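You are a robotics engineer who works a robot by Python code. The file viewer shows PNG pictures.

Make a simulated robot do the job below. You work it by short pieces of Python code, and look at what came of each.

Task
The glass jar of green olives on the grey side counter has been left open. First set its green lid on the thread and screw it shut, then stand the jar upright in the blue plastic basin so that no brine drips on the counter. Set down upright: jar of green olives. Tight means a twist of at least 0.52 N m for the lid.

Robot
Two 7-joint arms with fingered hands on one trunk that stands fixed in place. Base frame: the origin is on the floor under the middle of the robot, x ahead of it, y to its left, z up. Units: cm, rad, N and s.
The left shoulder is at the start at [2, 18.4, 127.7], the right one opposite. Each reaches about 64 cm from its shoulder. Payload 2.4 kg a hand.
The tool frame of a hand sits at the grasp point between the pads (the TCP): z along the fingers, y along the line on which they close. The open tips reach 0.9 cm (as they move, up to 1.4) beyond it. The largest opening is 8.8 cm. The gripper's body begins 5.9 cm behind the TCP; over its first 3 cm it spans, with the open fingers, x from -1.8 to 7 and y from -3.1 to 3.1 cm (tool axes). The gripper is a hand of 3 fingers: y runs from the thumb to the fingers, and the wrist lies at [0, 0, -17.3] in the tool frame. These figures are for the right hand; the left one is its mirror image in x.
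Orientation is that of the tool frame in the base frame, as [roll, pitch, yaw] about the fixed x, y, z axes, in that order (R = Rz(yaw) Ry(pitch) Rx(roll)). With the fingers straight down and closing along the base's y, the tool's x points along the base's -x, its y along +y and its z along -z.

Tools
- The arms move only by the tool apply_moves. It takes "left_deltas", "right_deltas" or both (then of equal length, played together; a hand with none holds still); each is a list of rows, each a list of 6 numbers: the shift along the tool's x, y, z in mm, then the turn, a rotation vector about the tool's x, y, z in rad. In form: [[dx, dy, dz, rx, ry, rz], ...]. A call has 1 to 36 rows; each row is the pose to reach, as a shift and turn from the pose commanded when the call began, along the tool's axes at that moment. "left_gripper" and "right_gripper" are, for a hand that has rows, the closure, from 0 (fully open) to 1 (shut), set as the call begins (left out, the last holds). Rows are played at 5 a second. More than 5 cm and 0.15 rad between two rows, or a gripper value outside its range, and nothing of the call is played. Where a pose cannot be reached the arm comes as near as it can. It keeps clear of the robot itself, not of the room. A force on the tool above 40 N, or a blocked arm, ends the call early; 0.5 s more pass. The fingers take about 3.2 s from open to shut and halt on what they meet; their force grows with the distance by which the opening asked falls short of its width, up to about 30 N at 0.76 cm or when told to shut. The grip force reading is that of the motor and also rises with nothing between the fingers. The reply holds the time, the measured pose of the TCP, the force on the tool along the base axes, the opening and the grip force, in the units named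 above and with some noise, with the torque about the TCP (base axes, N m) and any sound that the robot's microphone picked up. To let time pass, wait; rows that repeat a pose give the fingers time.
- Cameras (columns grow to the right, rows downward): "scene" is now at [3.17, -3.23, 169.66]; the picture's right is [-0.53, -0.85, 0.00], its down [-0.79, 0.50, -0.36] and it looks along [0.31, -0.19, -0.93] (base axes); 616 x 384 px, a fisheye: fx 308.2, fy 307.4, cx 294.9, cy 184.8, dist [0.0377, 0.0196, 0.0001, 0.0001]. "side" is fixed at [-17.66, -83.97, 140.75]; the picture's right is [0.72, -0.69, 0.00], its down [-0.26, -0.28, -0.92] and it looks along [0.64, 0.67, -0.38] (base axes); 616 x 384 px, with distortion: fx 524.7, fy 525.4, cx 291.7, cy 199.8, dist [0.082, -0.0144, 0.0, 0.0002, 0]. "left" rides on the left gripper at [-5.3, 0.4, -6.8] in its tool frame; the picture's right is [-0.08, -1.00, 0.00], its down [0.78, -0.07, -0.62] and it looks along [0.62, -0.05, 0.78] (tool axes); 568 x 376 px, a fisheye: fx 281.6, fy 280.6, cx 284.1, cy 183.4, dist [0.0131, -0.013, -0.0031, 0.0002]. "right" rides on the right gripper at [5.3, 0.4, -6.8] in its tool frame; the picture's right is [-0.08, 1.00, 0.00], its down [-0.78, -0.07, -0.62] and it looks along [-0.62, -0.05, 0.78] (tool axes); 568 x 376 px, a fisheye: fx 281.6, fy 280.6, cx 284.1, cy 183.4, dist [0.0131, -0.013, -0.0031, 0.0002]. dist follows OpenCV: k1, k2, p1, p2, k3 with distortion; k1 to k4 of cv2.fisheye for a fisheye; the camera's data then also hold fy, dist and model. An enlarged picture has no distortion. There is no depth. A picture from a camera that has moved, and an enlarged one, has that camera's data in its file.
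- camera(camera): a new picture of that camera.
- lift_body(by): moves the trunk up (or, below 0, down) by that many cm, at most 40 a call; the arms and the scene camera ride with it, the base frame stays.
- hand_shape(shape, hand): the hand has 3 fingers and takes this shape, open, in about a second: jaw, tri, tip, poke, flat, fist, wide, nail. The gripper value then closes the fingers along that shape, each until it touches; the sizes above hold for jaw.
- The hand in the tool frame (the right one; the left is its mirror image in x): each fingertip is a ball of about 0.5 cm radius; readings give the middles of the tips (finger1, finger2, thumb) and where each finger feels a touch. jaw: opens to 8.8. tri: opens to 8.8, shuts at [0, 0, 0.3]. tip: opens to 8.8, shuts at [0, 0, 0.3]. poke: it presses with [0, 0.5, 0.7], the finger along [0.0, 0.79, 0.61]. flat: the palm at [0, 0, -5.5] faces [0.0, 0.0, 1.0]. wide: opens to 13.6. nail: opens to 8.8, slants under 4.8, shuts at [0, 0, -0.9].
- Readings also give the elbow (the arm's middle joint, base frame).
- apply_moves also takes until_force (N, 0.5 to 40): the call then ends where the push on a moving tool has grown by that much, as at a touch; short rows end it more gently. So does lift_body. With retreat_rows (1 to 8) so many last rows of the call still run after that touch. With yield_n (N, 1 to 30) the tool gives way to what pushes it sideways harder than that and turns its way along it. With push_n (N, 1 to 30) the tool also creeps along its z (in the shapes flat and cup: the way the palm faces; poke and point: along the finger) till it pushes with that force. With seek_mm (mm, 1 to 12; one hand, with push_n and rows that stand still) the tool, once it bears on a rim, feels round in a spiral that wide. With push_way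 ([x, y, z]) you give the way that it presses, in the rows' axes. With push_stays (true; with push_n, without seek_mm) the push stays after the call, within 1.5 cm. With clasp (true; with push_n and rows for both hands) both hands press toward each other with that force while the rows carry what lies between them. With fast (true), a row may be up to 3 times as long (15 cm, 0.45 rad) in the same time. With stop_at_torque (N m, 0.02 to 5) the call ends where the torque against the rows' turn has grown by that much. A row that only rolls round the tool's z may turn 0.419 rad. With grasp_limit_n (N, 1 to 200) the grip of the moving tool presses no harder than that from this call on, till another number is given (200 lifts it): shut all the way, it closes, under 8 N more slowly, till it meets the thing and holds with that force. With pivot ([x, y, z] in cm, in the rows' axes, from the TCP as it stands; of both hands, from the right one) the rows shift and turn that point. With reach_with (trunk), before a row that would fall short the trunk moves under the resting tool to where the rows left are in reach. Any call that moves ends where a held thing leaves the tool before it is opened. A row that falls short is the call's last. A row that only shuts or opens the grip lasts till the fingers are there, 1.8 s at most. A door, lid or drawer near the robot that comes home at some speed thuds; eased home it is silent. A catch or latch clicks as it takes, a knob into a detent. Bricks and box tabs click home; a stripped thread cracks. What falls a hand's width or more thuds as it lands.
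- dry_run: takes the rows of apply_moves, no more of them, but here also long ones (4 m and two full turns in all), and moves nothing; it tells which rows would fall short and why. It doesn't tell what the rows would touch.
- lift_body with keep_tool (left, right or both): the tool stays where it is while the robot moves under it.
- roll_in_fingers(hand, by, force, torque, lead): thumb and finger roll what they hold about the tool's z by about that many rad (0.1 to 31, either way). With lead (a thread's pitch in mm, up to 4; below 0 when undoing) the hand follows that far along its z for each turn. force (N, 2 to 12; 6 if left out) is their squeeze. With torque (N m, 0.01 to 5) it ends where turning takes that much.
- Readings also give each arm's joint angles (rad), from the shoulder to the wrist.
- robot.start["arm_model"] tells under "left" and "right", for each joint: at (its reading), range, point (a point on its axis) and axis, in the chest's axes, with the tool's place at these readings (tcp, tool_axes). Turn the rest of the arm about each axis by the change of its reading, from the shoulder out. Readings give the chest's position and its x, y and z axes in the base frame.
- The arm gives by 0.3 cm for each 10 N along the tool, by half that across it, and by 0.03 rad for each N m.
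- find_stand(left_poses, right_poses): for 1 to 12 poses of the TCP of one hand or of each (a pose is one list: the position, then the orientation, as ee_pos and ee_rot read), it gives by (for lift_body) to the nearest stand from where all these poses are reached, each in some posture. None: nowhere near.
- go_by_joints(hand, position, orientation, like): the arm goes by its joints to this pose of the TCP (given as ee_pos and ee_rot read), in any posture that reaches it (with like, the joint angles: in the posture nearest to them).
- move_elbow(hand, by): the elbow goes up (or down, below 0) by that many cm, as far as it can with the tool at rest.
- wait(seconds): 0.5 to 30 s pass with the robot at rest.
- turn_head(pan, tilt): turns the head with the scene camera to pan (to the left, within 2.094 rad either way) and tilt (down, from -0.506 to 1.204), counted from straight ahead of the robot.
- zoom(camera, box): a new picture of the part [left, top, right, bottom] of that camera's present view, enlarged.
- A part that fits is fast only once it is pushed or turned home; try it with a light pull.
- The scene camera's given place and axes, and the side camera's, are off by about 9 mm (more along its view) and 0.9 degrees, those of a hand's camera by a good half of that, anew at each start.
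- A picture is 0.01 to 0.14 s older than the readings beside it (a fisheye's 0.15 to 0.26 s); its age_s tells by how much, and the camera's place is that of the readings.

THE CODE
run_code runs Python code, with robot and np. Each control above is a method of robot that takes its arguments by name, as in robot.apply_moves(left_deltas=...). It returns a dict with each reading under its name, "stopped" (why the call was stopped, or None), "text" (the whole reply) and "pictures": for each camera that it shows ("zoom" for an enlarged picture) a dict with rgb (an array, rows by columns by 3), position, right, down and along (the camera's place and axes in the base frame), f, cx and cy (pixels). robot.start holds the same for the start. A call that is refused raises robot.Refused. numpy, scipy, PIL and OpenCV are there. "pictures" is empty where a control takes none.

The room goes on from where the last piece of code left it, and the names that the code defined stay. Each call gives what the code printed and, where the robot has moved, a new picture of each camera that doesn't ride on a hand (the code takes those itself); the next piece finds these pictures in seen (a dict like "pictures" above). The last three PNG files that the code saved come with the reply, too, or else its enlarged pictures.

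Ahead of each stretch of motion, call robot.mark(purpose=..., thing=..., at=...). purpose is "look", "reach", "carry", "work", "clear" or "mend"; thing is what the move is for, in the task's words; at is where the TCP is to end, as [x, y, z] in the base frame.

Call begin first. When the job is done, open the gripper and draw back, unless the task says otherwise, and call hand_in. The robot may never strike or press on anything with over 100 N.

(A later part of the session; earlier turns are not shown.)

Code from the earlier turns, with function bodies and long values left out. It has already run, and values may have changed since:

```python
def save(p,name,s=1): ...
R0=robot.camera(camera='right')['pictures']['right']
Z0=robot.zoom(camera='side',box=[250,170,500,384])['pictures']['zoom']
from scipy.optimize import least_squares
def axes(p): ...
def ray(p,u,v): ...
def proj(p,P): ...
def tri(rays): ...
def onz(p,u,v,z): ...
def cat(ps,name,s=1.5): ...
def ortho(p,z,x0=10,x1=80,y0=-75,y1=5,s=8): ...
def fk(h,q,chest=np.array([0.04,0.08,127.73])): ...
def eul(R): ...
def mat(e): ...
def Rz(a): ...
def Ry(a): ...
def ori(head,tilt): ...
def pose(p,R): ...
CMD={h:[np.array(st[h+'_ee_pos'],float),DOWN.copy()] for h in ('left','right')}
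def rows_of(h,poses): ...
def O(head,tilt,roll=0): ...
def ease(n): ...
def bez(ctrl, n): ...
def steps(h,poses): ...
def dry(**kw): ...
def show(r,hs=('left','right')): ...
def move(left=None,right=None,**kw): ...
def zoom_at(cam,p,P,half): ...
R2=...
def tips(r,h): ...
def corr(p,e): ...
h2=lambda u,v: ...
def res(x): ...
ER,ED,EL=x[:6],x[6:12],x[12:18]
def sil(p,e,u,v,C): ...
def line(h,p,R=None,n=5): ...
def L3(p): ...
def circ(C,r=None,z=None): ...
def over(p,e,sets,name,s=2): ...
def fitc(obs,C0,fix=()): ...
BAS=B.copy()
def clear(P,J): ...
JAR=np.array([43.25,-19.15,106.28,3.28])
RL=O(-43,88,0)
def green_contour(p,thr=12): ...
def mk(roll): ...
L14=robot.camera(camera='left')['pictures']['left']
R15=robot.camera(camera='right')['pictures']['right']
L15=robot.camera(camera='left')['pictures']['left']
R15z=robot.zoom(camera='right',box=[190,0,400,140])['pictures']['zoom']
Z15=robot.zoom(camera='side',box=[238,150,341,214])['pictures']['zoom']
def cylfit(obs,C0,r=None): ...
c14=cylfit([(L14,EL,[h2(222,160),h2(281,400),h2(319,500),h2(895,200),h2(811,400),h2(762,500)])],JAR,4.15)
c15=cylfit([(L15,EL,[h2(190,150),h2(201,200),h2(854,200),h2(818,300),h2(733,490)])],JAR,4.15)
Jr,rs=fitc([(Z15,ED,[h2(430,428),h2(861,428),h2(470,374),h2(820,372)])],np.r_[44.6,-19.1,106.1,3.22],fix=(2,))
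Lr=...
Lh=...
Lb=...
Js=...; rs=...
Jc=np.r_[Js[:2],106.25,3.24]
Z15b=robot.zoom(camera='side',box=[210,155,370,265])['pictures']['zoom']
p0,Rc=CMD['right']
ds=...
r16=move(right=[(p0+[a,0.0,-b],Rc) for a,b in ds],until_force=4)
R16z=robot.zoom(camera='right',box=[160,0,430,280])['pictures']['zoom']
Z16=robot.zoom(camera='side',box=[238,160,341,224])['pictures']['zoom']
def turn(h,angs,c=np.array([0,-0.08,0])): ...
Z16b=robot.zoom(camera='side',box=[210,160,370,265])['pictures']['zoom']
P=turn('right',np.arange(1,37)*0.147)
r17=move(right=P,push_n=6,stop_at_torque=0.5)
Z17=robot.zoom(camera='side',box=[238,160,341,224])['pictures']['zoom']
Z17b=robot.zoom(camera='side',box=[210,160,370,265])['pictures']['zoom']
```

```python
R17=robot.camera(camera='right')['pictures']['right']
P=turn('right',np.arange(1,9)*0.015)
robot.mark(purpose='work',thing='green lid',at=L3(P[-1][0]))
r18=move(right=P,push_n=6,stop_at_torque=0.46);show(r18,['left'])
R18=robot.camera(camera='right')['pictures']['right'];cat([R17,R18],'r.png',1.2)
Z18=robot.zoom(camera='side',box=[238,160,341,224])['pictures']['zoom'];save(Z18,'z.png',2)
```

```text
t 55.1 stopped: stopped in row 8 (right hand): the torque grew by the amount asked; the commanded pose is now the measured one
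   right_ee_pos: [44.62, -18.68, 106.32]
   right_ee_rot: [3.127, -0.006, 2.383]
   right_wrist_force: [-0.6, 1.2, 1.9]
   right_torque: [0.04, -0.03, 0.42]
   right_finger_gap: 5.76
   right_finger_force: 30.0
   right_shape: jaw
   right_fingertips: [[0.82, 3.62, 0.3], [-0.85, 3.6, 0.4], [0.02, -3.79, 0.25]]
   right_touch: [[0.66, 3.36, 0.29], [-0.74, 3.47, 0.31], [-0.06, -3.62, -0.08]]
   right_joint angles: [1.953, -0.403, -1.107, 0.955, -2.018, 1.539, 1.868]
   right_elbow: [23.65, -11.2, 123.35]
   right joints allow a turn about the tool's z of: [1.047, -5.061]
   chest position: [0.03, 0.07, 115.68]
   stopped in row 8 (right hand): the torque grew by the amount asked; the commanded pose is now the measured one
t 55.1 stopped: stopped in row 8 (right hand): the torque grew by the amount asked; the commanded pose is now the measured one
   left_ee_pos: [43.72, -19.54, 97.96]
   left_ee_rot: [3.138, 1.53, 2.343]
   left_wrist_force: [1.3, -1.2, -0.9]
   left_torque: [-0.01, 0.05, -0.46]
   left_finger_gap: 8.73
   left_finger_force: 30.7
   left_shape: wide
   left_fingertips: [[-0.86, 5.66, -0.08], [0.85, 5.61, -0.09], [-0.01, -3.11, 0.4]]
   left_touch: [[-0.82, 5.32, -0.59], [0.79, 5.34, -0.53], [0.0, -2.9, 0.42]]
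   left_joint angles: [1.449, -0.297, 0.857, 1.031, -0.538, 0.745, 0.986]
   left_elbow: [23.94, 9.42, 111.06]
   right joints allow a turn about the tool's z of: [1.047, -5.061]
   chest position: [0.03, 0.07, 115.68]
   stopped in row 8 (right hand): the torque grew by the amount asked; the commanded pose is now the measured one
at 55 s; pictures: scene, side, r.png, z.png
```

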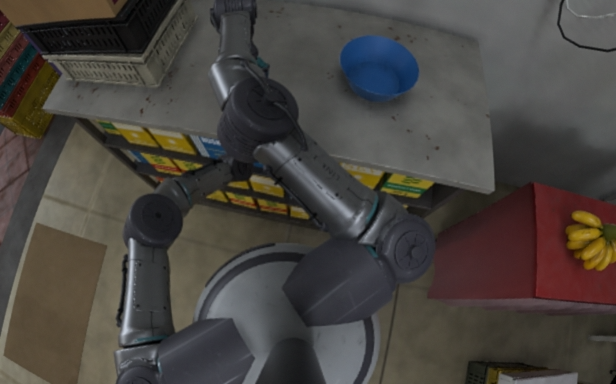

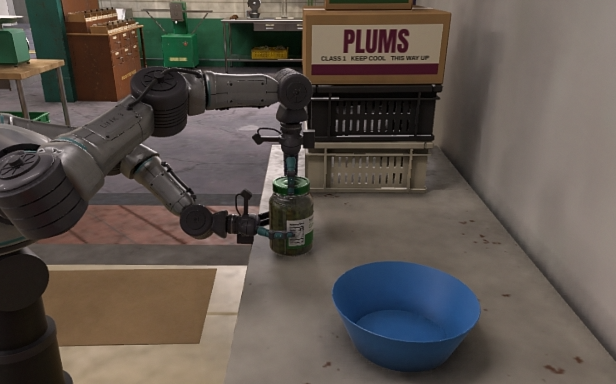

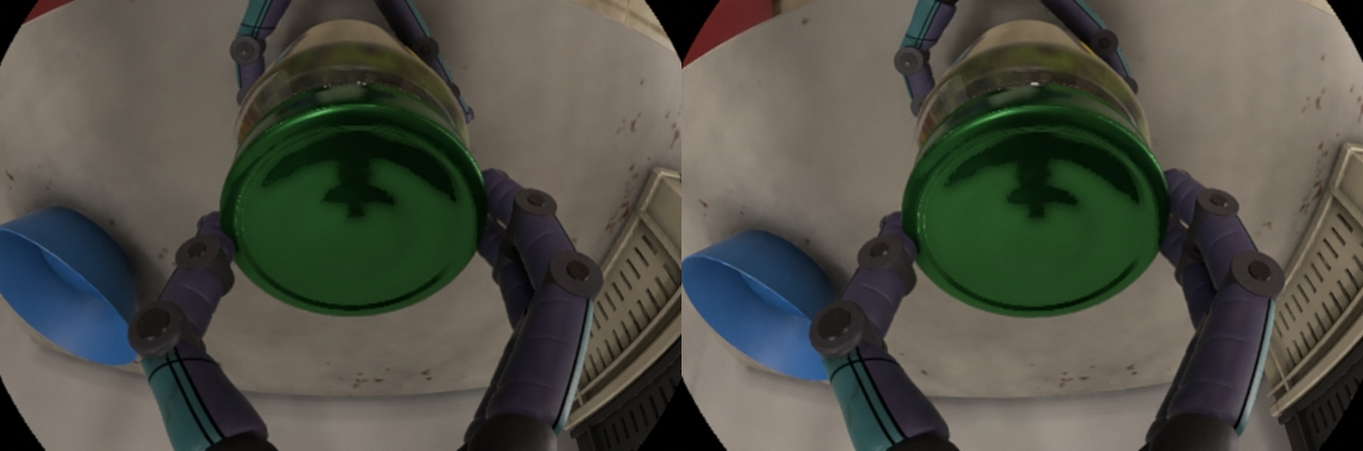

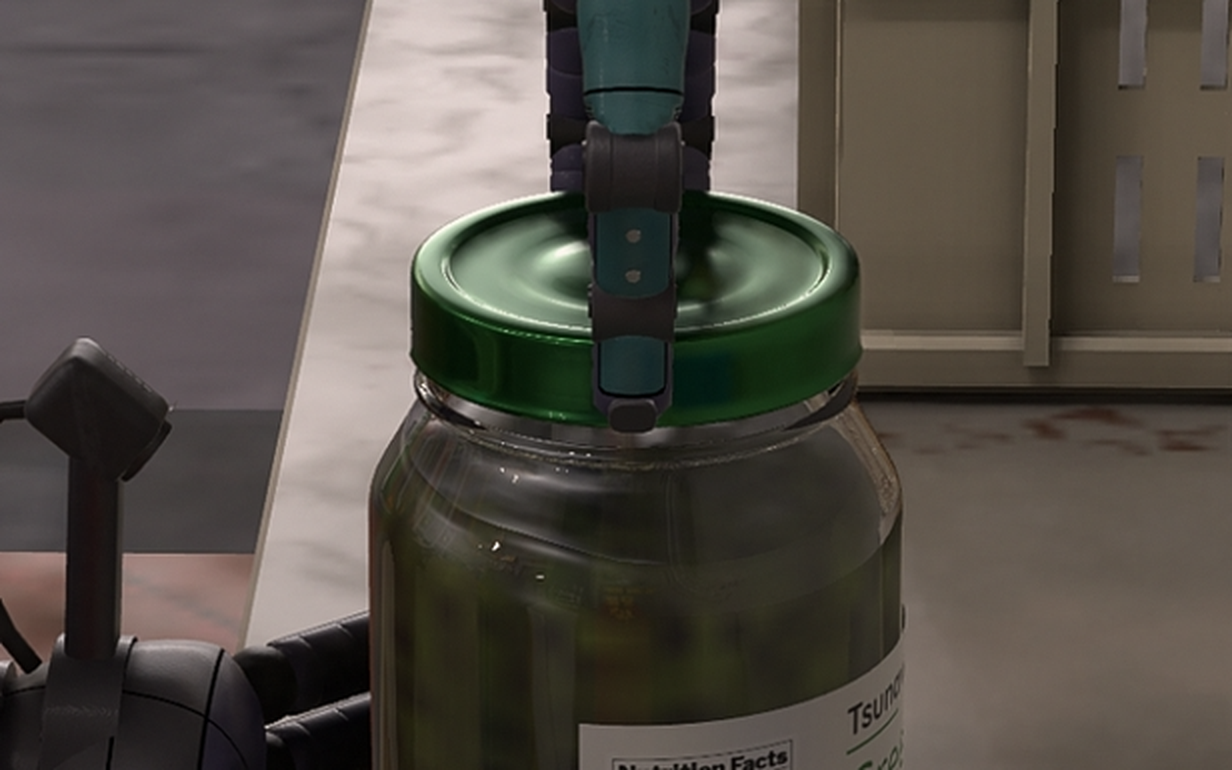

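```python
P=turn('right',[0.012,0.022,0.026])
robot.mark(purpose='work',thing='green lid',at=L3(P[-1][0]))
r19=move(right=P,stop_at_torque=0.4);show(r19,['left'])
Z19=robot.zoom(camera='side',box=[238,160,341,224])['pictures']['zoom'];save(Z19,'z.png',2)
```

```text
t 56.0 stopped: None
   right_ee_pos: [44.62, -18.64, 106.32]
   right_ee_rot: [3.128, -0.008, 2.365]
   right_wrist_force: [-1.9, 2.1, 1.7]
   right_torque: [0.02, 0.0, 0.58]
   right_finger_gap: 5.76
   right_finger_force: 30.4
   right_shape: jaw
   right_fingertips: [[0.82, 3.62, 0.3], [-0.85, 3.6, 0.4], [0.02, -3.79, 0.25]]
   right_touch: [[0.75, 3.48, 0.27], [-0.75, 3.42, 0.4], [-0.02, -3.56, -0.12]]
   right_joint angles: [1.953, -0.403, -1.108, 0.955, -2.014, 1.539, 1.883]
   right_elbow: [23.65, -11.2, 123.35]
   right joints allow a turn about the tool's z of: [1.047, -5.236]
   chest position: [0.04, 0.06, 115.68]
t 56.0 stopped: None
   left_ee_pos: [43.73, -19.54, 97.96]
   left_ee_rot: [3.134, 1.529, 2.337]
   left_wrist_force: [1.1, -0.7, 0.5]
   left_torque: [-0.04, 0.04, -0.55]
   left_finger_gap: 8.82
   left_finger_force: 30.3
   left_shape: wide
   left_fingertips: [[-0.87, 5.68, -0.21], [0.83, 5.65, -0.15], [-0.01, -3.11, 0.4]]
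   left_touch: [[-0.76, 5.29, -0.63], [0.85, 5.31, -0.57], [0.0, -2.78, 0.41]]
   left_joint angles: [1.449, -0.297, 0.857, 1.031, -0.541, 0.744, 0.988]
   left_elbow: [23.92, 9.59, 111.41]
   right joints allow a turn about the tool's z of: [1.047, -5.236]
   chest position: [0.04, 0.06, 115.68]
at 56 s; pictures: scene, side, z.png
```

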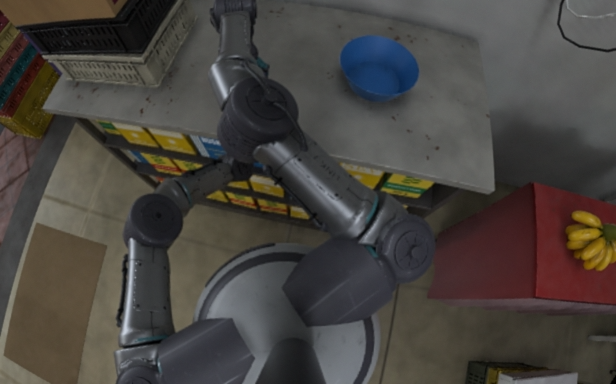

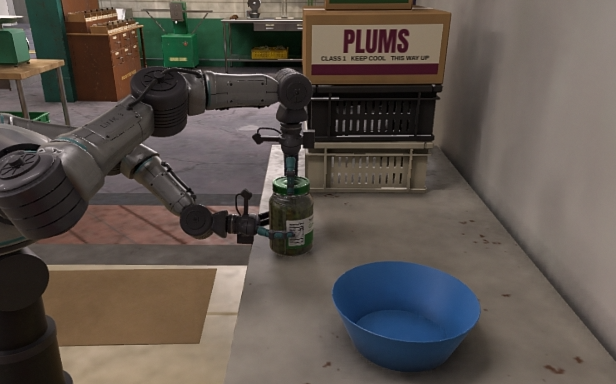

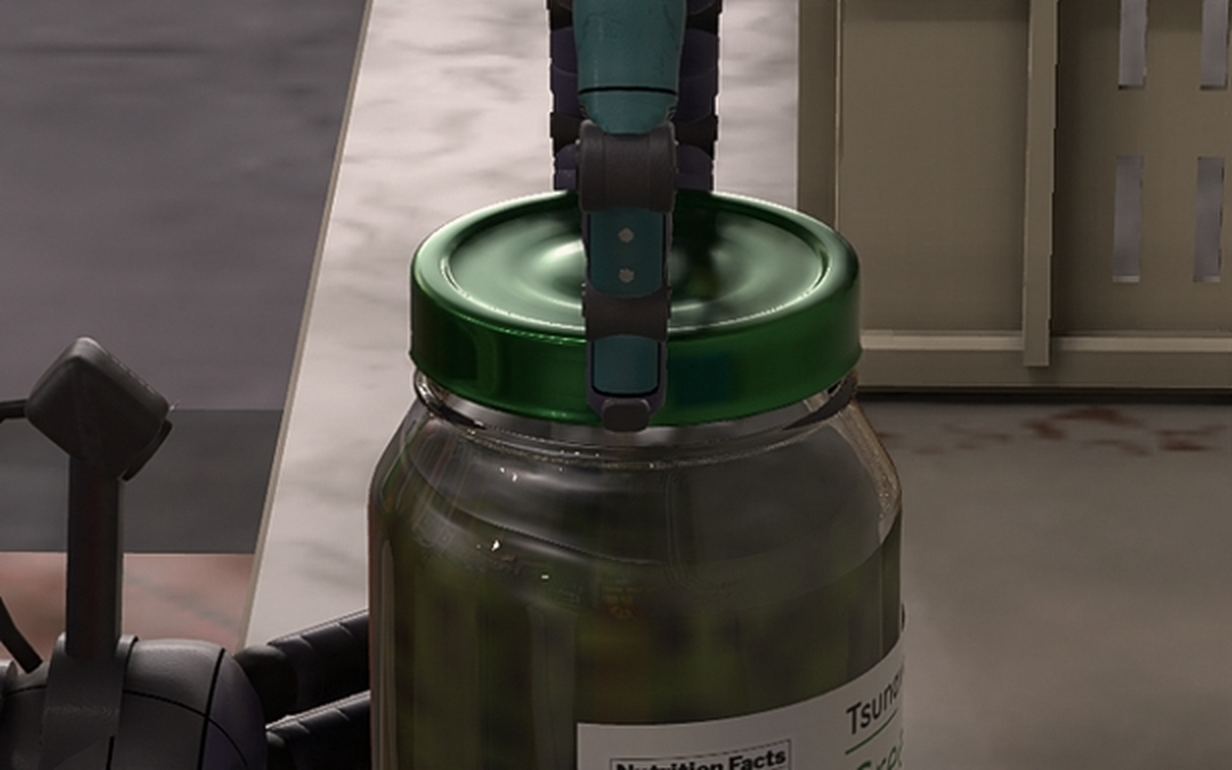

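```python
P=turn('right',[0.012,0.022])
robot.mark(purpose='work',thing='green lid',at=L3(P[-1][0]))
r20=move(right=P,stop_at_torque=0.25);show(r20,['left'])
Z20=robot.zoom(camera='side',box=[238,160,341,224])['pictures']['zoom'];save(Z20,'z.png',2)
```

```text
t 56.8 stopped: None
   right_ee_pos: [44.63, -18.64, 106.33]
   right_ee_rot: [3.129, -0.009, 2.344]
   right_wrist_force: [-1.7, 1.4, 0.8]
   right_torque: [0.09, -0.03, 0.7]
   right_finger_gap: 5.76
   right_finger_force: 30.2
   right_shape: jaw
   right_fingertips: [[0.82, 3.62, 0.3], [-0.85, 3.6, 0.4], [0.02, -3.79, 0.25]]
   right_touch: [[0.72, 3.37, 0.35], [-0.81, 3.42, 0.39], [-0.02, -3.67, -0.1]]
   right_joint angles: [1.95, -0.401, -1.112, 0.948, -2.014, 1.545, 1.909]
   right_elbow: [23.54, -11.29, 123.34]
   right joints allow a turn about the tool's z of: [1.047, -5.236]
   chest position: [0.02, 0.07, 115.68]
t 56.8 stopped: None
   left_ee_pos: [43.72, -19.53, 97.96]
   left_ee_rot: [3.13, 1.53, 2.33]
   left_wrist_force: [1.7, -1.7, -0.2]
   left_torque: [-0.05, 0.03, -0.69]
   left_finger_gap: 8.68
   left_finger_force: 30.0
   left_shape: wide
   left_fingertips: [[-0.87, 5.68, -0.21], [0.79, 5.57, -0.08], [-0.01, -3.11, 0.4]]
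   left_touch: [[-0.81, 5.34, -0.46], [0.82, 5.36, -0.51], [0.04, -2.88, 0.3]]
   left_joint angles: [1.449, -0.295, 0.855, 1.03, -0.546, 0.74, 0.993]
   left_elbow: [23.92, 9.59, 111.41]
   right joints allow a turn about the tool's z of: [1.047, -5.236]
   chest position: [0.02, 0.07, 115.68]
at 57 s; pictures: scene, side, z.png
```

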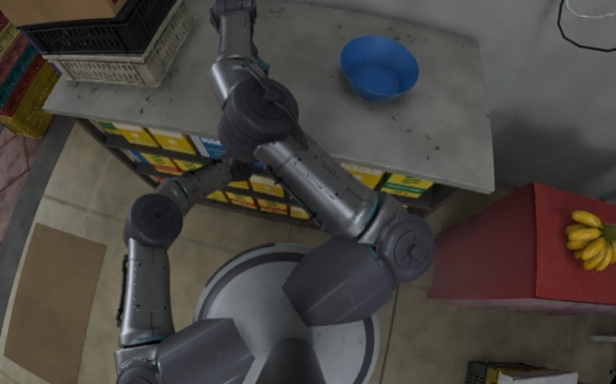

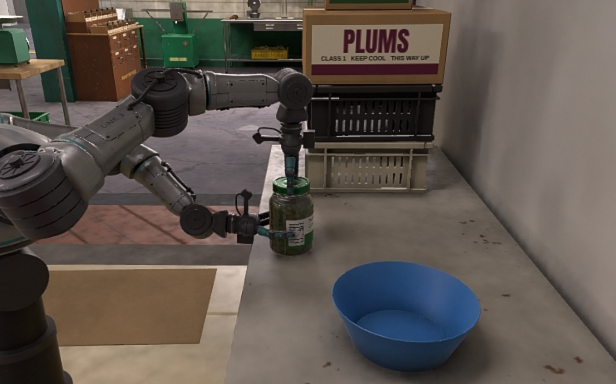

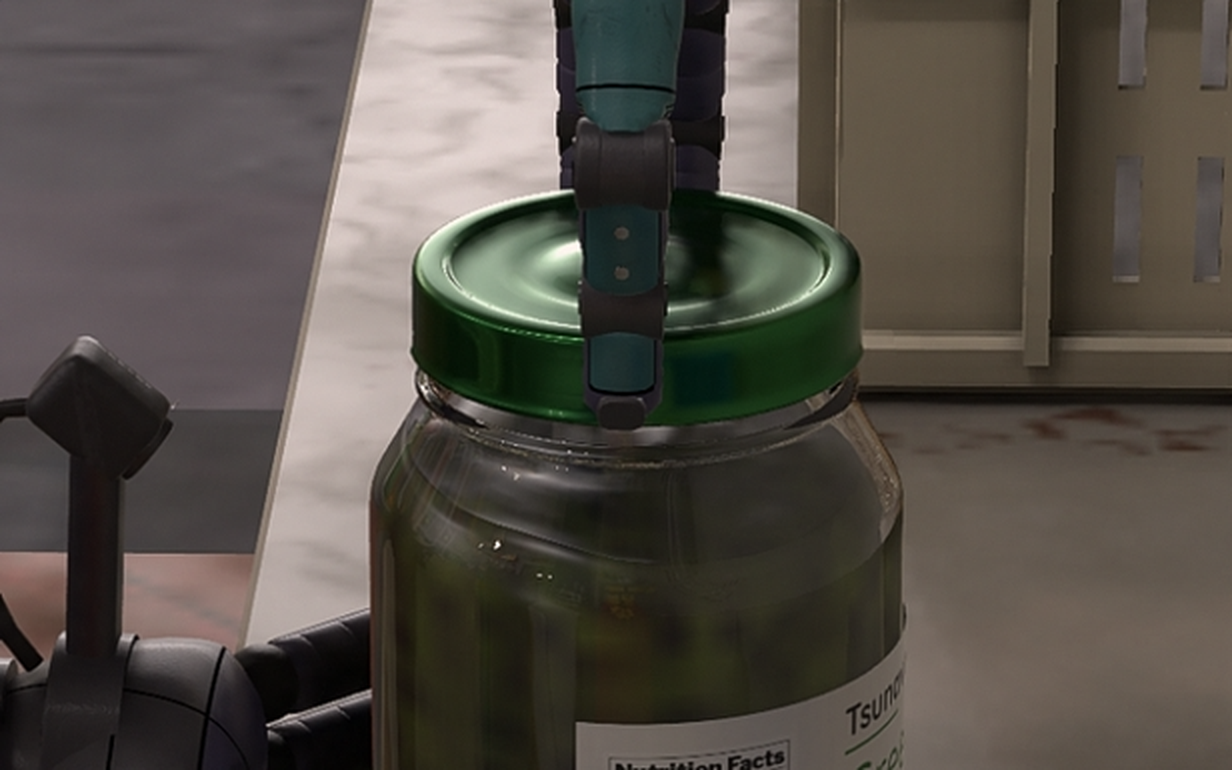

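```python
R20=robot.camera(camera='right')['pictures']['right']
Zb=robot.zoom(camera='side',box=[315,255,495,375])['pictures']['zoom']
Sb=robot.zoom(camera='scene',box=[330,20,430,120])['pictures']['zoom']
Bf,rs=fitc([(R0,ER,[h2(277,292),h2(362,367),h2(293,250),h2(418,340),h2(292,335)]),(Z0,ED,[(345,253),(285,268),(428,285)]),(R2,ER,[h2(1047,440),h2(1000,358),h2(1010,545)])],np.array([36.6,-49.7,93.3,6.7]))
print('floor',Bf,rs)
over(Zb,ED,[circ(BAS),circ(Bf)],'z.png');save(Sb,'a.png')
sh=np.array([2.0,-18.37]);u=(Bf[:2]-sh);print(np.linalg.norm(u));u/=np.linalg.norm(u)
p0,Rc=CMD['right'];print(p0,eul(Rc))
for off in (0.5,1,1.3,1.6,2):
    T=Bf[:2]-off*u
    P=bez([list(p0)+[-46,0,0],[42,-34,p0[2],-66,0,0],[T[0],T[1],p0[2],-86,0,0]],14)+[(np.r_[T,p0[2]-d],O(-86,0,0)) for d in (2,4,6,8,9)]
    print(off,T,dry(right=P).split('\n')[0])
```

```text
floor [ 36.659 -49.853  93.319   6.817] [ 1.275  0.745  0.633  1.252  3.416 -0.252 -0.082 -0.53   1.561 -3.508 -2.498]
46.823527159993304
[ 44.623 -18.683 106.32 ] [ 3.127 -0.006  2.335]
0.5 [ 36.289 -49.517] right hand would fall short: row 14 (row 14: the arm is stretched; short by 0.5 cm and 0.017 rad; another posture of the arm reaches the last pose; with reach_with the robot looks for a place from which the rows are in reach)
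1 [ 35.919 -49.181] every row is in reach
1.3 [ 35.697 -48.979] every row is in reach
1.6 [ 35.475 -48.778] every row is in reach
2 [ 35.178 -48.509] every row is in reach
at 57 s; pictures: scene, side, z.png, a.png
```

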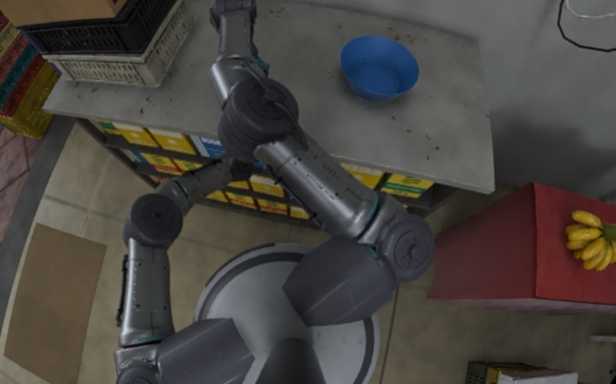

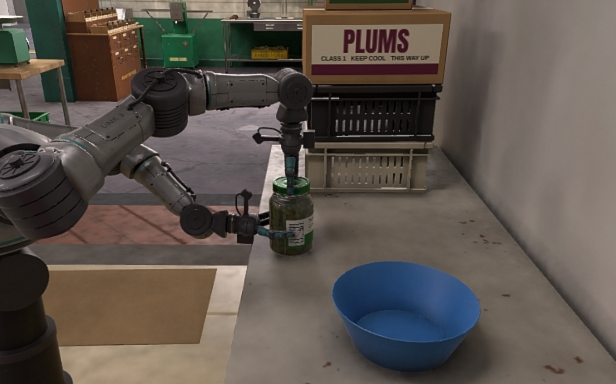

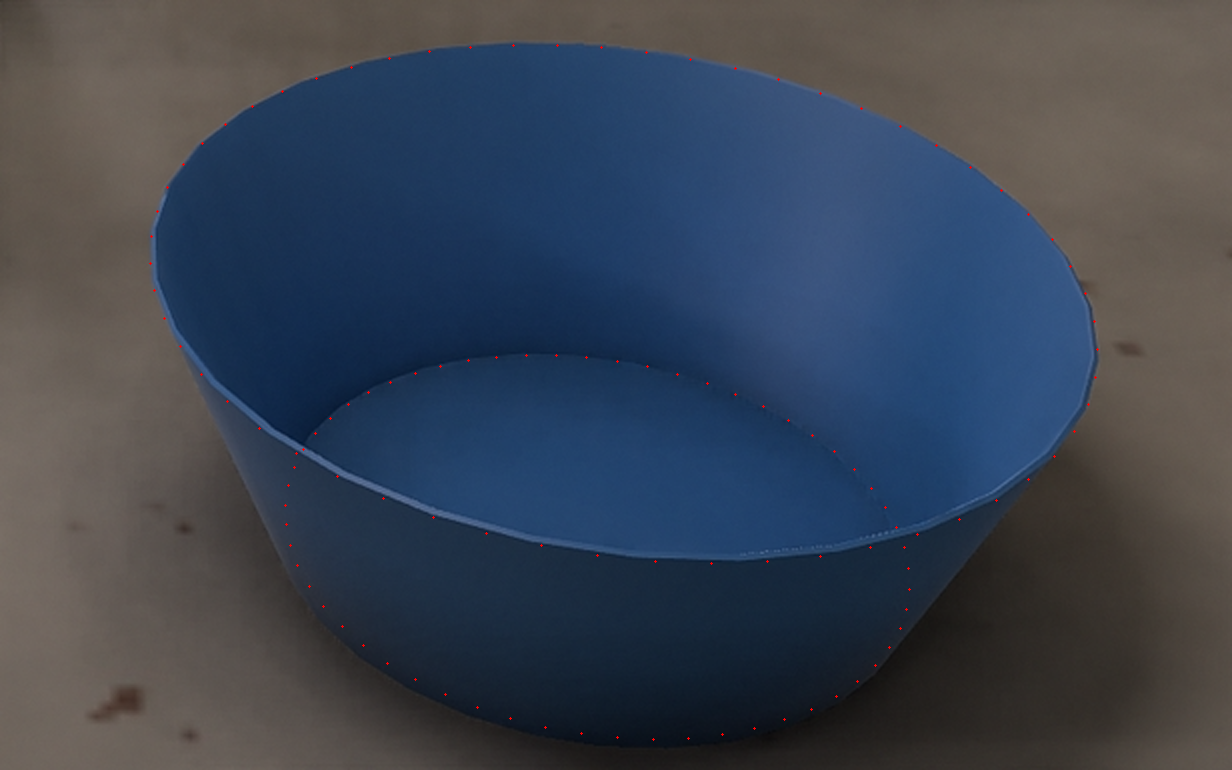

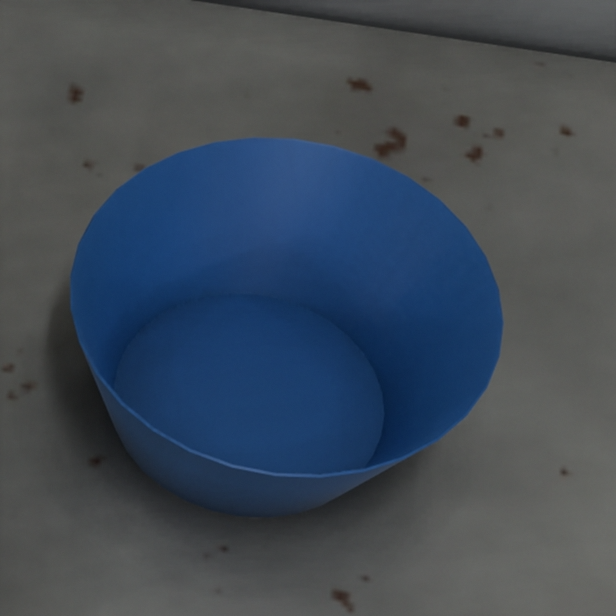

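```python
pl0,Rl_=CMD['left'];pend=pl0-14*RL[:,2]+[-1,3,1]
PL=[(pl0,Rl_)]*2+bez([list(pl0)+[-43,88,0],list(pl0-9*RL[:,2])+[-43,88,0],list(pend)+[-38,85,0]],11)
robot.mark(purpose='clear',thing='jar of green olives',at=L3(pend))
r21=move(left=PL,left_gripper=0.0)
if not r21['stopped']:
    robot.mark(purpose='carry',thing='jar of green olives',at=L3(CMD['right'][0]+[0,0,9.5]))
    r22=robot.lift_body(by=9.5);show(r22,['right'])
    dz=r22['chest position'][2]-r21['chest position'][2]
    for h in CMD: CMD[h][0]=CMD[h][0]+[0,0,dz]
Z22=robot.zoom(camera='side',box=[190,105,390,230])['pictures']['zoom'];save(Z22,'z.png',2)
R22=robot.camera(camera='right')['pictures']['right'];cat([R20,R22],'r.png',1.2)
```

```text
t 61.1 stopped: None
   left_ee_pos: [32.91, -6.54, 99.72]
   left_ee_rot: [3.068, 1.482, 2.375]
   left_wrist_force: [-0.9, -0.3, 0.4]
   left_torque: [0.05, -0.03, 0.0]
   left_finger_gap: 13.58
   left_finger_force: 0.0
   left_shape: wide
   left_fingertips: [[-0.82, 7.29, -1.25], [0.83, 7.39, -1.41], [-0.07, -7.32, -1.54]]
   left_joint angles: [1.67, 0.126, 0.775, 2.142, -0.422, 1.403, 0.689]
   left_elbow: [25.99, 19.68, 116.11]
   left joints allow a turn about the tool's z of: [4.363, -4.887]
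   chest position: [0.06, 0.07, 115.68]
t 62.8 stopped: None
   right_ee_pos: [44.86, -18.8, 115.67]
   right_ee_rot: [3.131, -0.01, 2.323]
   right_wrist_force: [0.4, -0.1, -9.5]
   right_torque: [0.08, 0.03, -0.02]
   right_finger_gap: 5.76
   right_finger_force: 30.2
   right_shape: jaw
   right_fingertips: [[0.82, 3.62, 0.3], [-0.85, 3.6, 0.4], [0.02, -3.79, 0.25]]
   right_touch: [[0.69, 3.39, 0.38], [-0.7, 3.38, 0.3], [-0.02, -3.61, 0.0]]
   right_joint angles: [1.944, -0.401, -1.119, 0.948, -2.009, 1.545, 1.929]
   right_elbow: [23.92, -11.2, 132.36]
   chest position: [0.11, 0.06, 125.27]
at 63 s; pictures: scene, side, z.png, r.png
```

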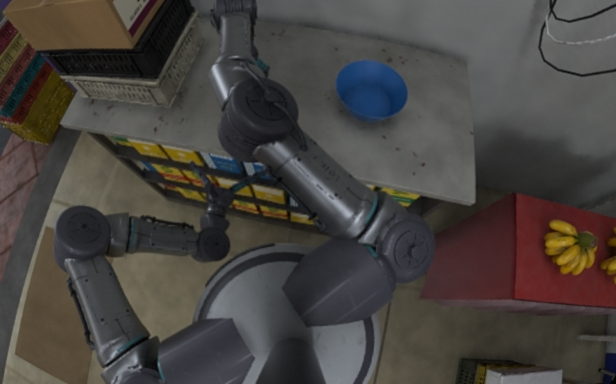

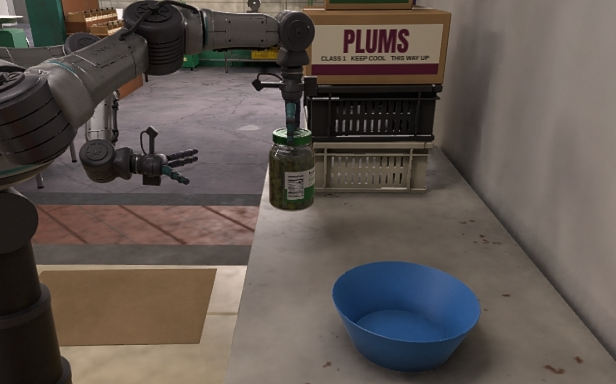

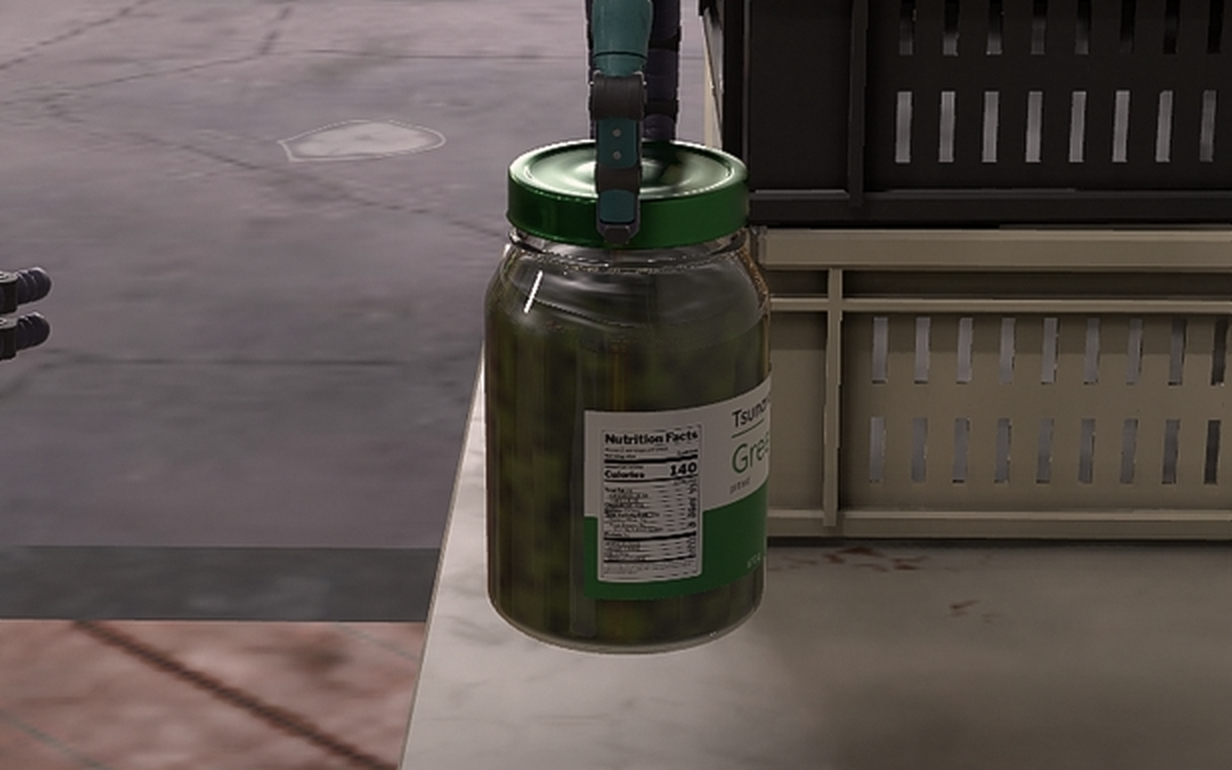

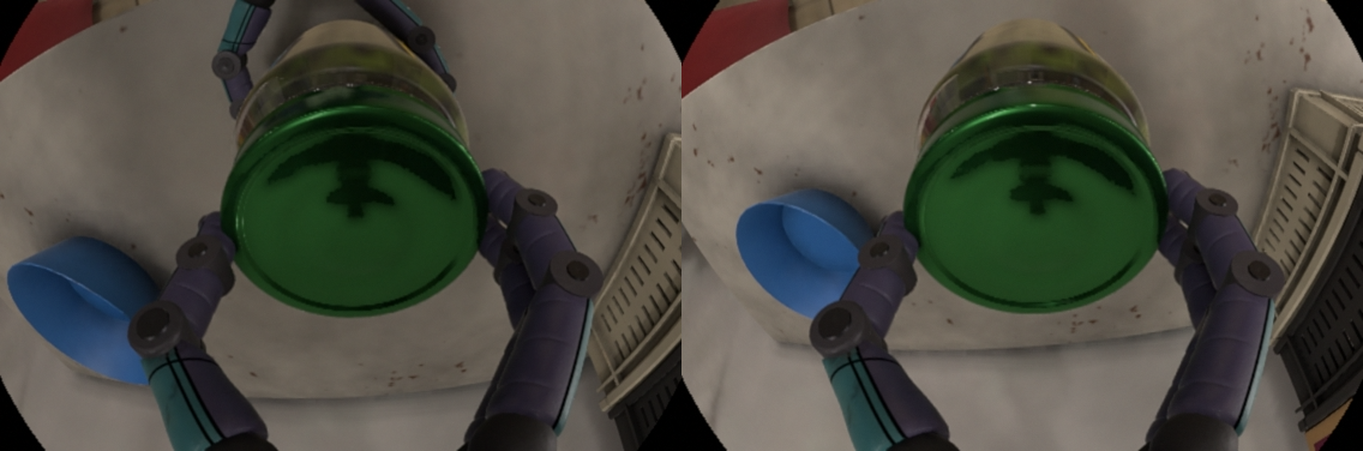

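```python
p0,Rc=CMD['right'];T=Bf[:2]-1.55*u;zt=p0[2]
def bz(c,n):
    out=[]
    for s in np.linspace(0,1,n):
        q=np.array(c,float)
        while len(q)>1:q=q[:-1]*(1-s)+q[1:]*s
        out.append(q[0])
    return np.array(out)
dv=(T-p0[:2]);dv/=np.linalg.norm(dv)
A=np.r_[T-4.5*dv,zt]
pts=np.vstack([bz([p0,A],60),bz([A,np.r_[T,zt],np.r_[T,zt-4.5]],30)[1:],bz([np.r_[T,zt-4.5],np.r_[T,107.9]],15)[1:]])
sl=np.r_[0,np.cumsum(np.linalg.norm(np.diff(pts,axis=0),axis=1))]
P=[]
for s in ease(28):
    p=np.array([np.interp(s*sl[-1],sl,pts[:,k]) for k in range(3)])
    a=np.linalg.norm(p[:2]-p0[:2])/np.linalg.norm(T-p0[:2])
    P.append((p,Rz(-np.radians(35)*a)@Rc))
def bclear(p):
    r=np.linalg.norm(p[:2]-BAS[:2]);zb=p[2]-13.6
    if zb>100.1: return np.hypot(max(abs(r-9.85)-4.3,0),zb-100.1)
    return 6.8+(zb-93.3)/6.8*2.95-r-4.17
cl=np.array([bclear(p) for p,R in P]);print(cl,steps('right',P));d=dry(right=P);print(d)
if d.startswith('every') and cl.min()>1.2:
    robot.mark(purpose='carry',thing='jar of green olives',at=L3(np.r_[T,106.65]))
    r23=move(right=P)
    R23=robot.camera(camera='right')['pictures']['right'];over(R23,ER,[circ(BAS),circ(Bf)],'r.png')
    Z23=robot.zoom(camera='side',box=[300,215,510,375])['pictures']['zoom'];save(Z23,'z.png',2)
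```

```text
[17.954 17.572 16.935 16.044 14.9   13.505 11.862 10.102  8.358  6.643  4.986  3.47   2.379  2.21   2.21   2.21   2.21   2.21   2.452  3.202  3.783
  3.58   3.002  2.5    2.11   1.831  1.664  1.608] (np.float64(1.8), 0.03492361056101946)
every row is in reach
right fingertips at the last pose, as now bent (base frame): [[38.7, -47.5, 107.6], [38.9, -49.1, 107.5], [31.5, -49.4, 107.6]]
t 68.7 stopped: None
   right_ee_pos: [35.23, -48.88, 107.68]
   right_ee_rot: [3.128, 0.0, 1.711]
   right_wrist_force: [-1.2, 0.4, -10.6]
   right_torque: [-0.01, 0.02, 0.0]
   right_finger_gap: 5.76
   right_finger_force: 30.2
   right_shape: jaw
   right_fingertips: [[0.82, 3.62, 0.3], [-0.85, 3.6, 0.4], [0.02, -3.79, 0.25]]
   right_touch: [[0.71, 3.46, 0.33], [-0.73, 3.43, 0.35], [0.04, -3.56, -0.01]]
   right_joint angles: [1.728, 0.417, -1.222, 0.737, -1.965, 1.403, 1.904]
   right_elbow: [22.66, -30.15, 127.52]
   right joints allow a turn about the tool's z of: [1.047, -5.061]
   chest position: [0.13, -0.07, 125.31]
at 69 s; pictures: scene, side, r.png, z.png
```

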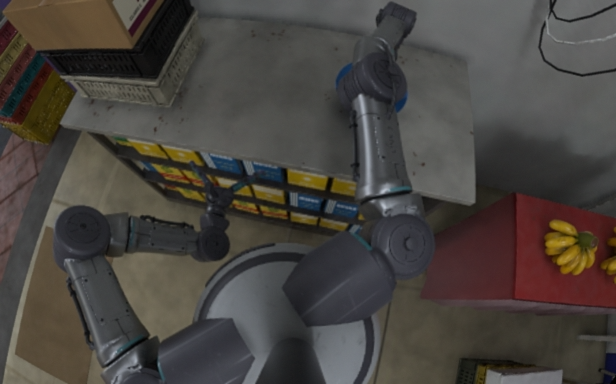

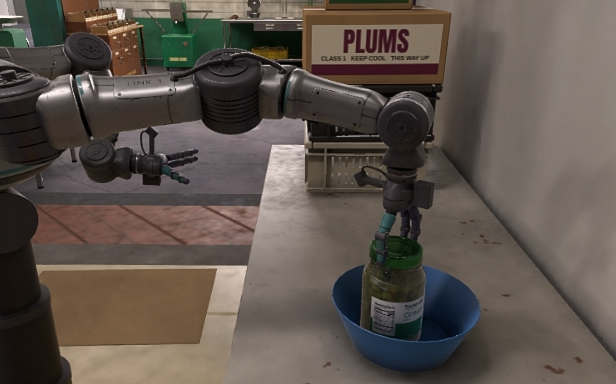

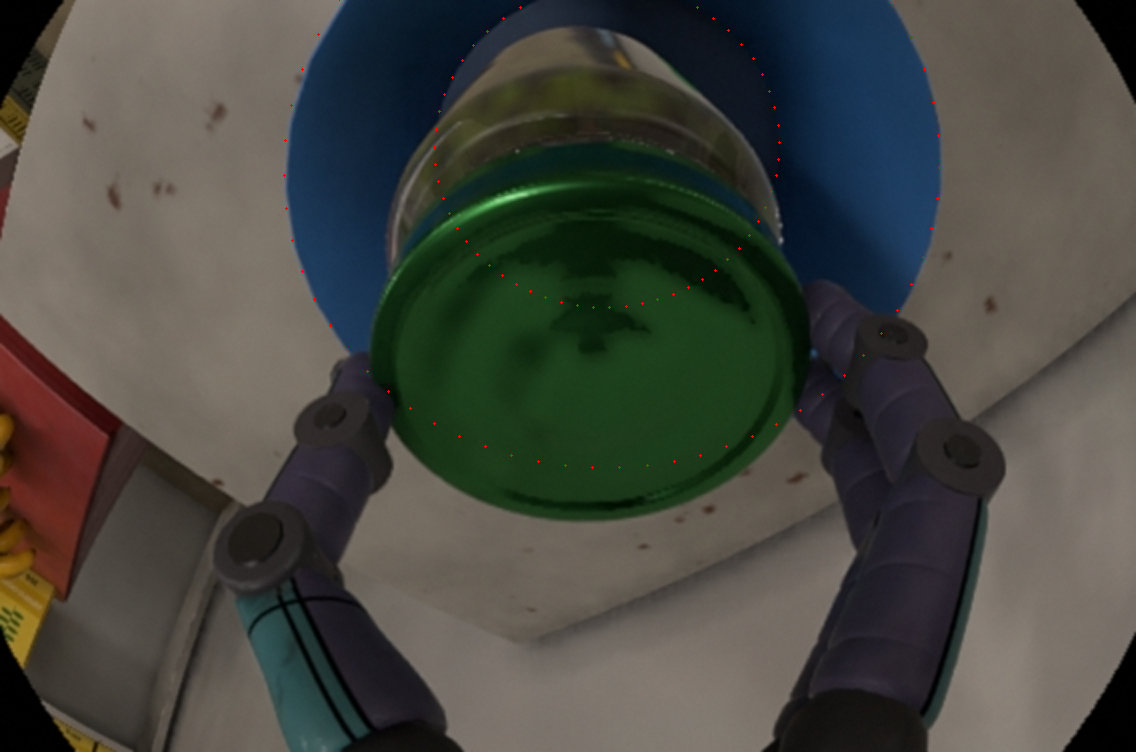

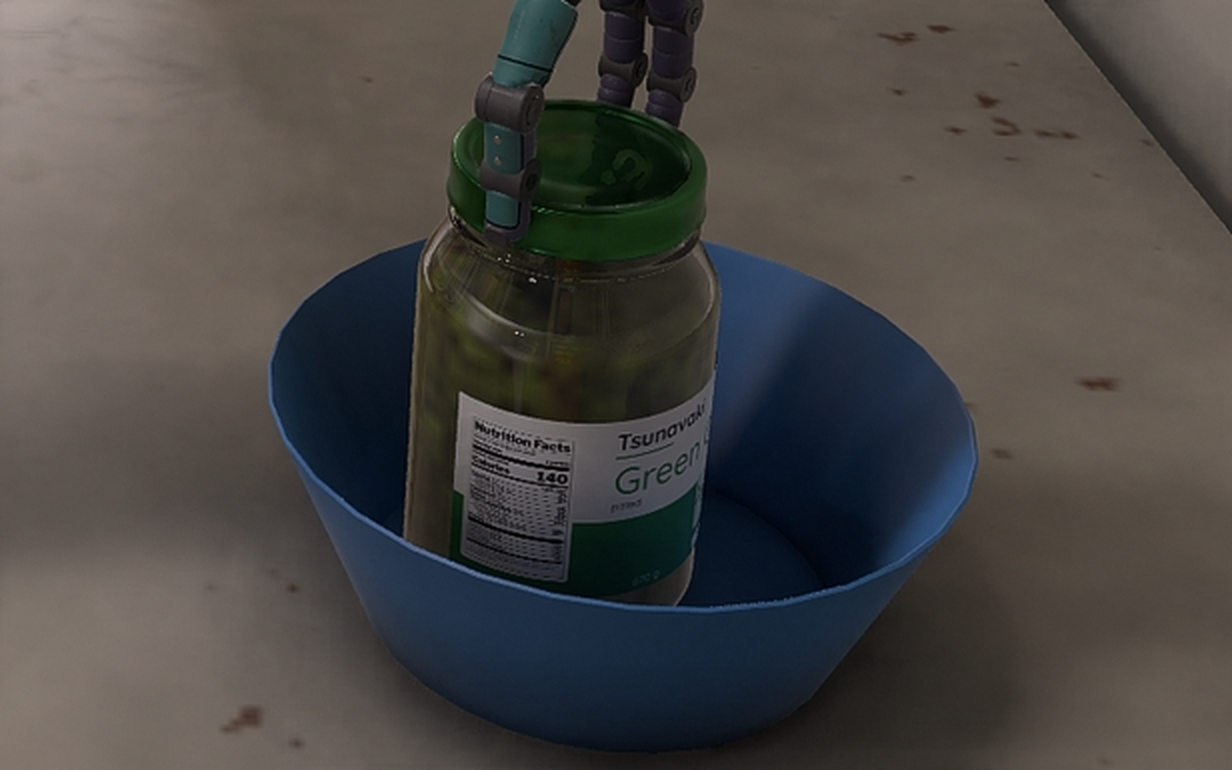

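```python
p0,Rc=CMD['right']
P=[(p0+np.r_[np.array([0.45,-0.15])*min(1,d/0.8),-d],Rc) for d in (0.25,0.55,0.8,1.0,1.15,1.3,1.45,1.6,1.75)]
print(dry(right=P))
robot.mark(purpose='carry',thing='jar of green olives',at=L3(np.r_[P[-1][0][:2],106.6]))
r24=move(right=P,until_force=10)
```

```text
every row is in reach
right fingertips at the last pose, as now bent (base frame): [[39.1, -47.7, 105.8], [39.3, -49.3, 105.7], [31.9, -49.5, 105.8]]
t 71.1 stopped: stopped in row 8 (right hand): the force on the tool changed by as much as was asked; the commanded pose now lies on the row's line, as far along as the tool got
   right_ee_pos: [35.65, -49.04, 106.84]
   right_ee_rot: [3.129, -0.002, 1.711]
   right_wrist_force: [-0.6, -0.8, -7.0]
   right_torque: [0.05, 0.03, 0.01]
   right_finger_gap: 5.78
   right_finger_force: 30.5
   right_shape: jaw
   right_fingertips: [[0.82, 3.62, 0.3], [-0.85, 3.6, 0.4], [0.02, -3.79, 0.25]]
   right_touch: [[0.69, 3.44, 0.19], [-0.75, 3.38, 0.34], [-0.04, -3.57, 0.03]]
   right_joint angles: [1.688, 0.449, -1.208, 0.663, -1.953, 1.401, 1.939]
   right_elbow: [22.68, -30.95, 126.89]
   right joints allow a turn about the tool's z of: [1.047, -5.061]
   chest position: [0.12, -0.03, 125.3]
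   stopped in row 8 (right hand): the force on the tool changed by as much as was asked; the commanded pose now lies on the row's line, as far along as the tool got
at 71 s; pictures: scene, side
```

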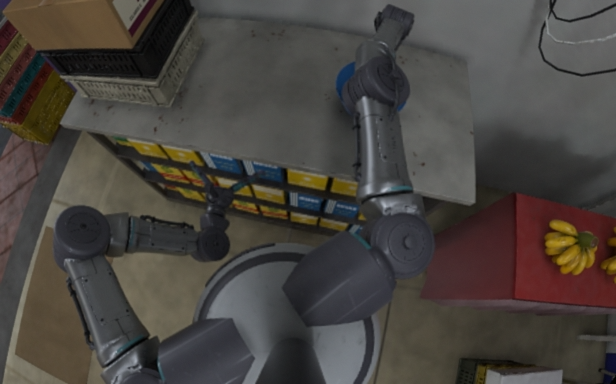

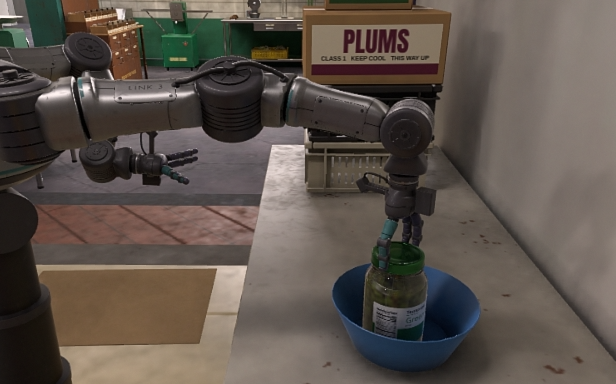

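```python
p0,Rc=CMD['right'];p1=p0-[0,0,0.25]
pe=np.array([27.5,-38.5,119.])
robot.mark(purpose='clear',thing='jar of green olives',at=L3(pe))
r25=move(right=[(p1,Rc)]*4,right_gripper=0.0)
if r25['right_finger_gap']>8.3:
    c=[p1,p1+[0,0,8],p1+[-2,2.5,11],pe];P=[]
    for s in ease(12):
        q=np.array(c)
        while len(q)>1:q=q[:-1]*(1-s)+q[1:]*s
        P.append((q[0],Rc))
    d=dry(right=P);print(d)
    if d.startswith('every'): r26=move(right=P)
R26=robot.camera(camera='right')['pictures']['right'];over(R26,ER,[circ(BAS),circ(Bf)],'r.png')
JF=np.array([35.6,-49.05,106.8,3.45])
Z26=robot.zoom(camera='side',box=[300,215,510,375])['pictures']['zoom'];over(Z26,ED,[circ(BAS),circ(JF),circ(JF,4.17,102.8),circ(JF,4.17,94.5)],'z.png')
Z26b=robot.zoom(camera='side',box=[225,180,545,380])['pictures']['zoom'];save(Z26b,'a.png',2)
```

```text
t 72.4 stopped: None
   right_ee_pos: [35.6, -49.01, 106.5]
   right_ee_rot: [3.127, 0.0, 1.71]
   right_wrist_force: [0.5, 0.6, -1.2]
   right_mean force: [0.34, -0.31, 1.03]
   right_torque: [-0.01, 0.02, -0.02]
   right_finger_gap: 8.66
   right_finger_force: 0.1
   right_shape: jaw
   right_fingertips: [[0.82, 4.88, 0.31], [-0.78, 4.97, 0.27], [0.05, -5.07, 0.18]]
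   right_joint angles: [1.676, 0.454, -1.203, 0.653, -1.95, 1.396, 1.944]
   right_elbow: [22.56, -31.17, 126.48]
   right joints allow a turn about the tool's z of: [1.047, -5.061]
   chest position: [0.09, -0.02, 125.21]
every row is in reach
right fingertips at the last pose, as now bent (base frame): [[32.3, -37.0, 118.7], [32.6, -38.6, 118.7], [22.5, -39.2, 118.6]]
t 75.4 stopped: None
   right_ee_pos: [27.4, -38.39, 119.0]
   right_ee_rot: [3.127, 0.0, 1.71]
   right_wrist_force: [0.0, 0.3, 0.0]
   right_torque: [-0.03, 0.01, -0.01]
   right_finger_gap: 8.75
   right_finger_force: 0.0
   right_shape: jaw
   right_fingertips: [[0.86, 4.97, 0.26], [-0.83, 5.02, 0.42], [0.04, -4.95, 0.25]]
   right_joint angles: [2.119, -0.18, -1.421, 1.723, -2.086, 1.457, 1.529]
   right_elbow: [22.81, -16.4, 137.76]
   right joints allow a turn about the tool's z of: [1.571, -5.061]
   chest position: [0.1, -0.02, 125.21]
at 75 s; pictures: scene, side, r.png, z.png, a.png
```

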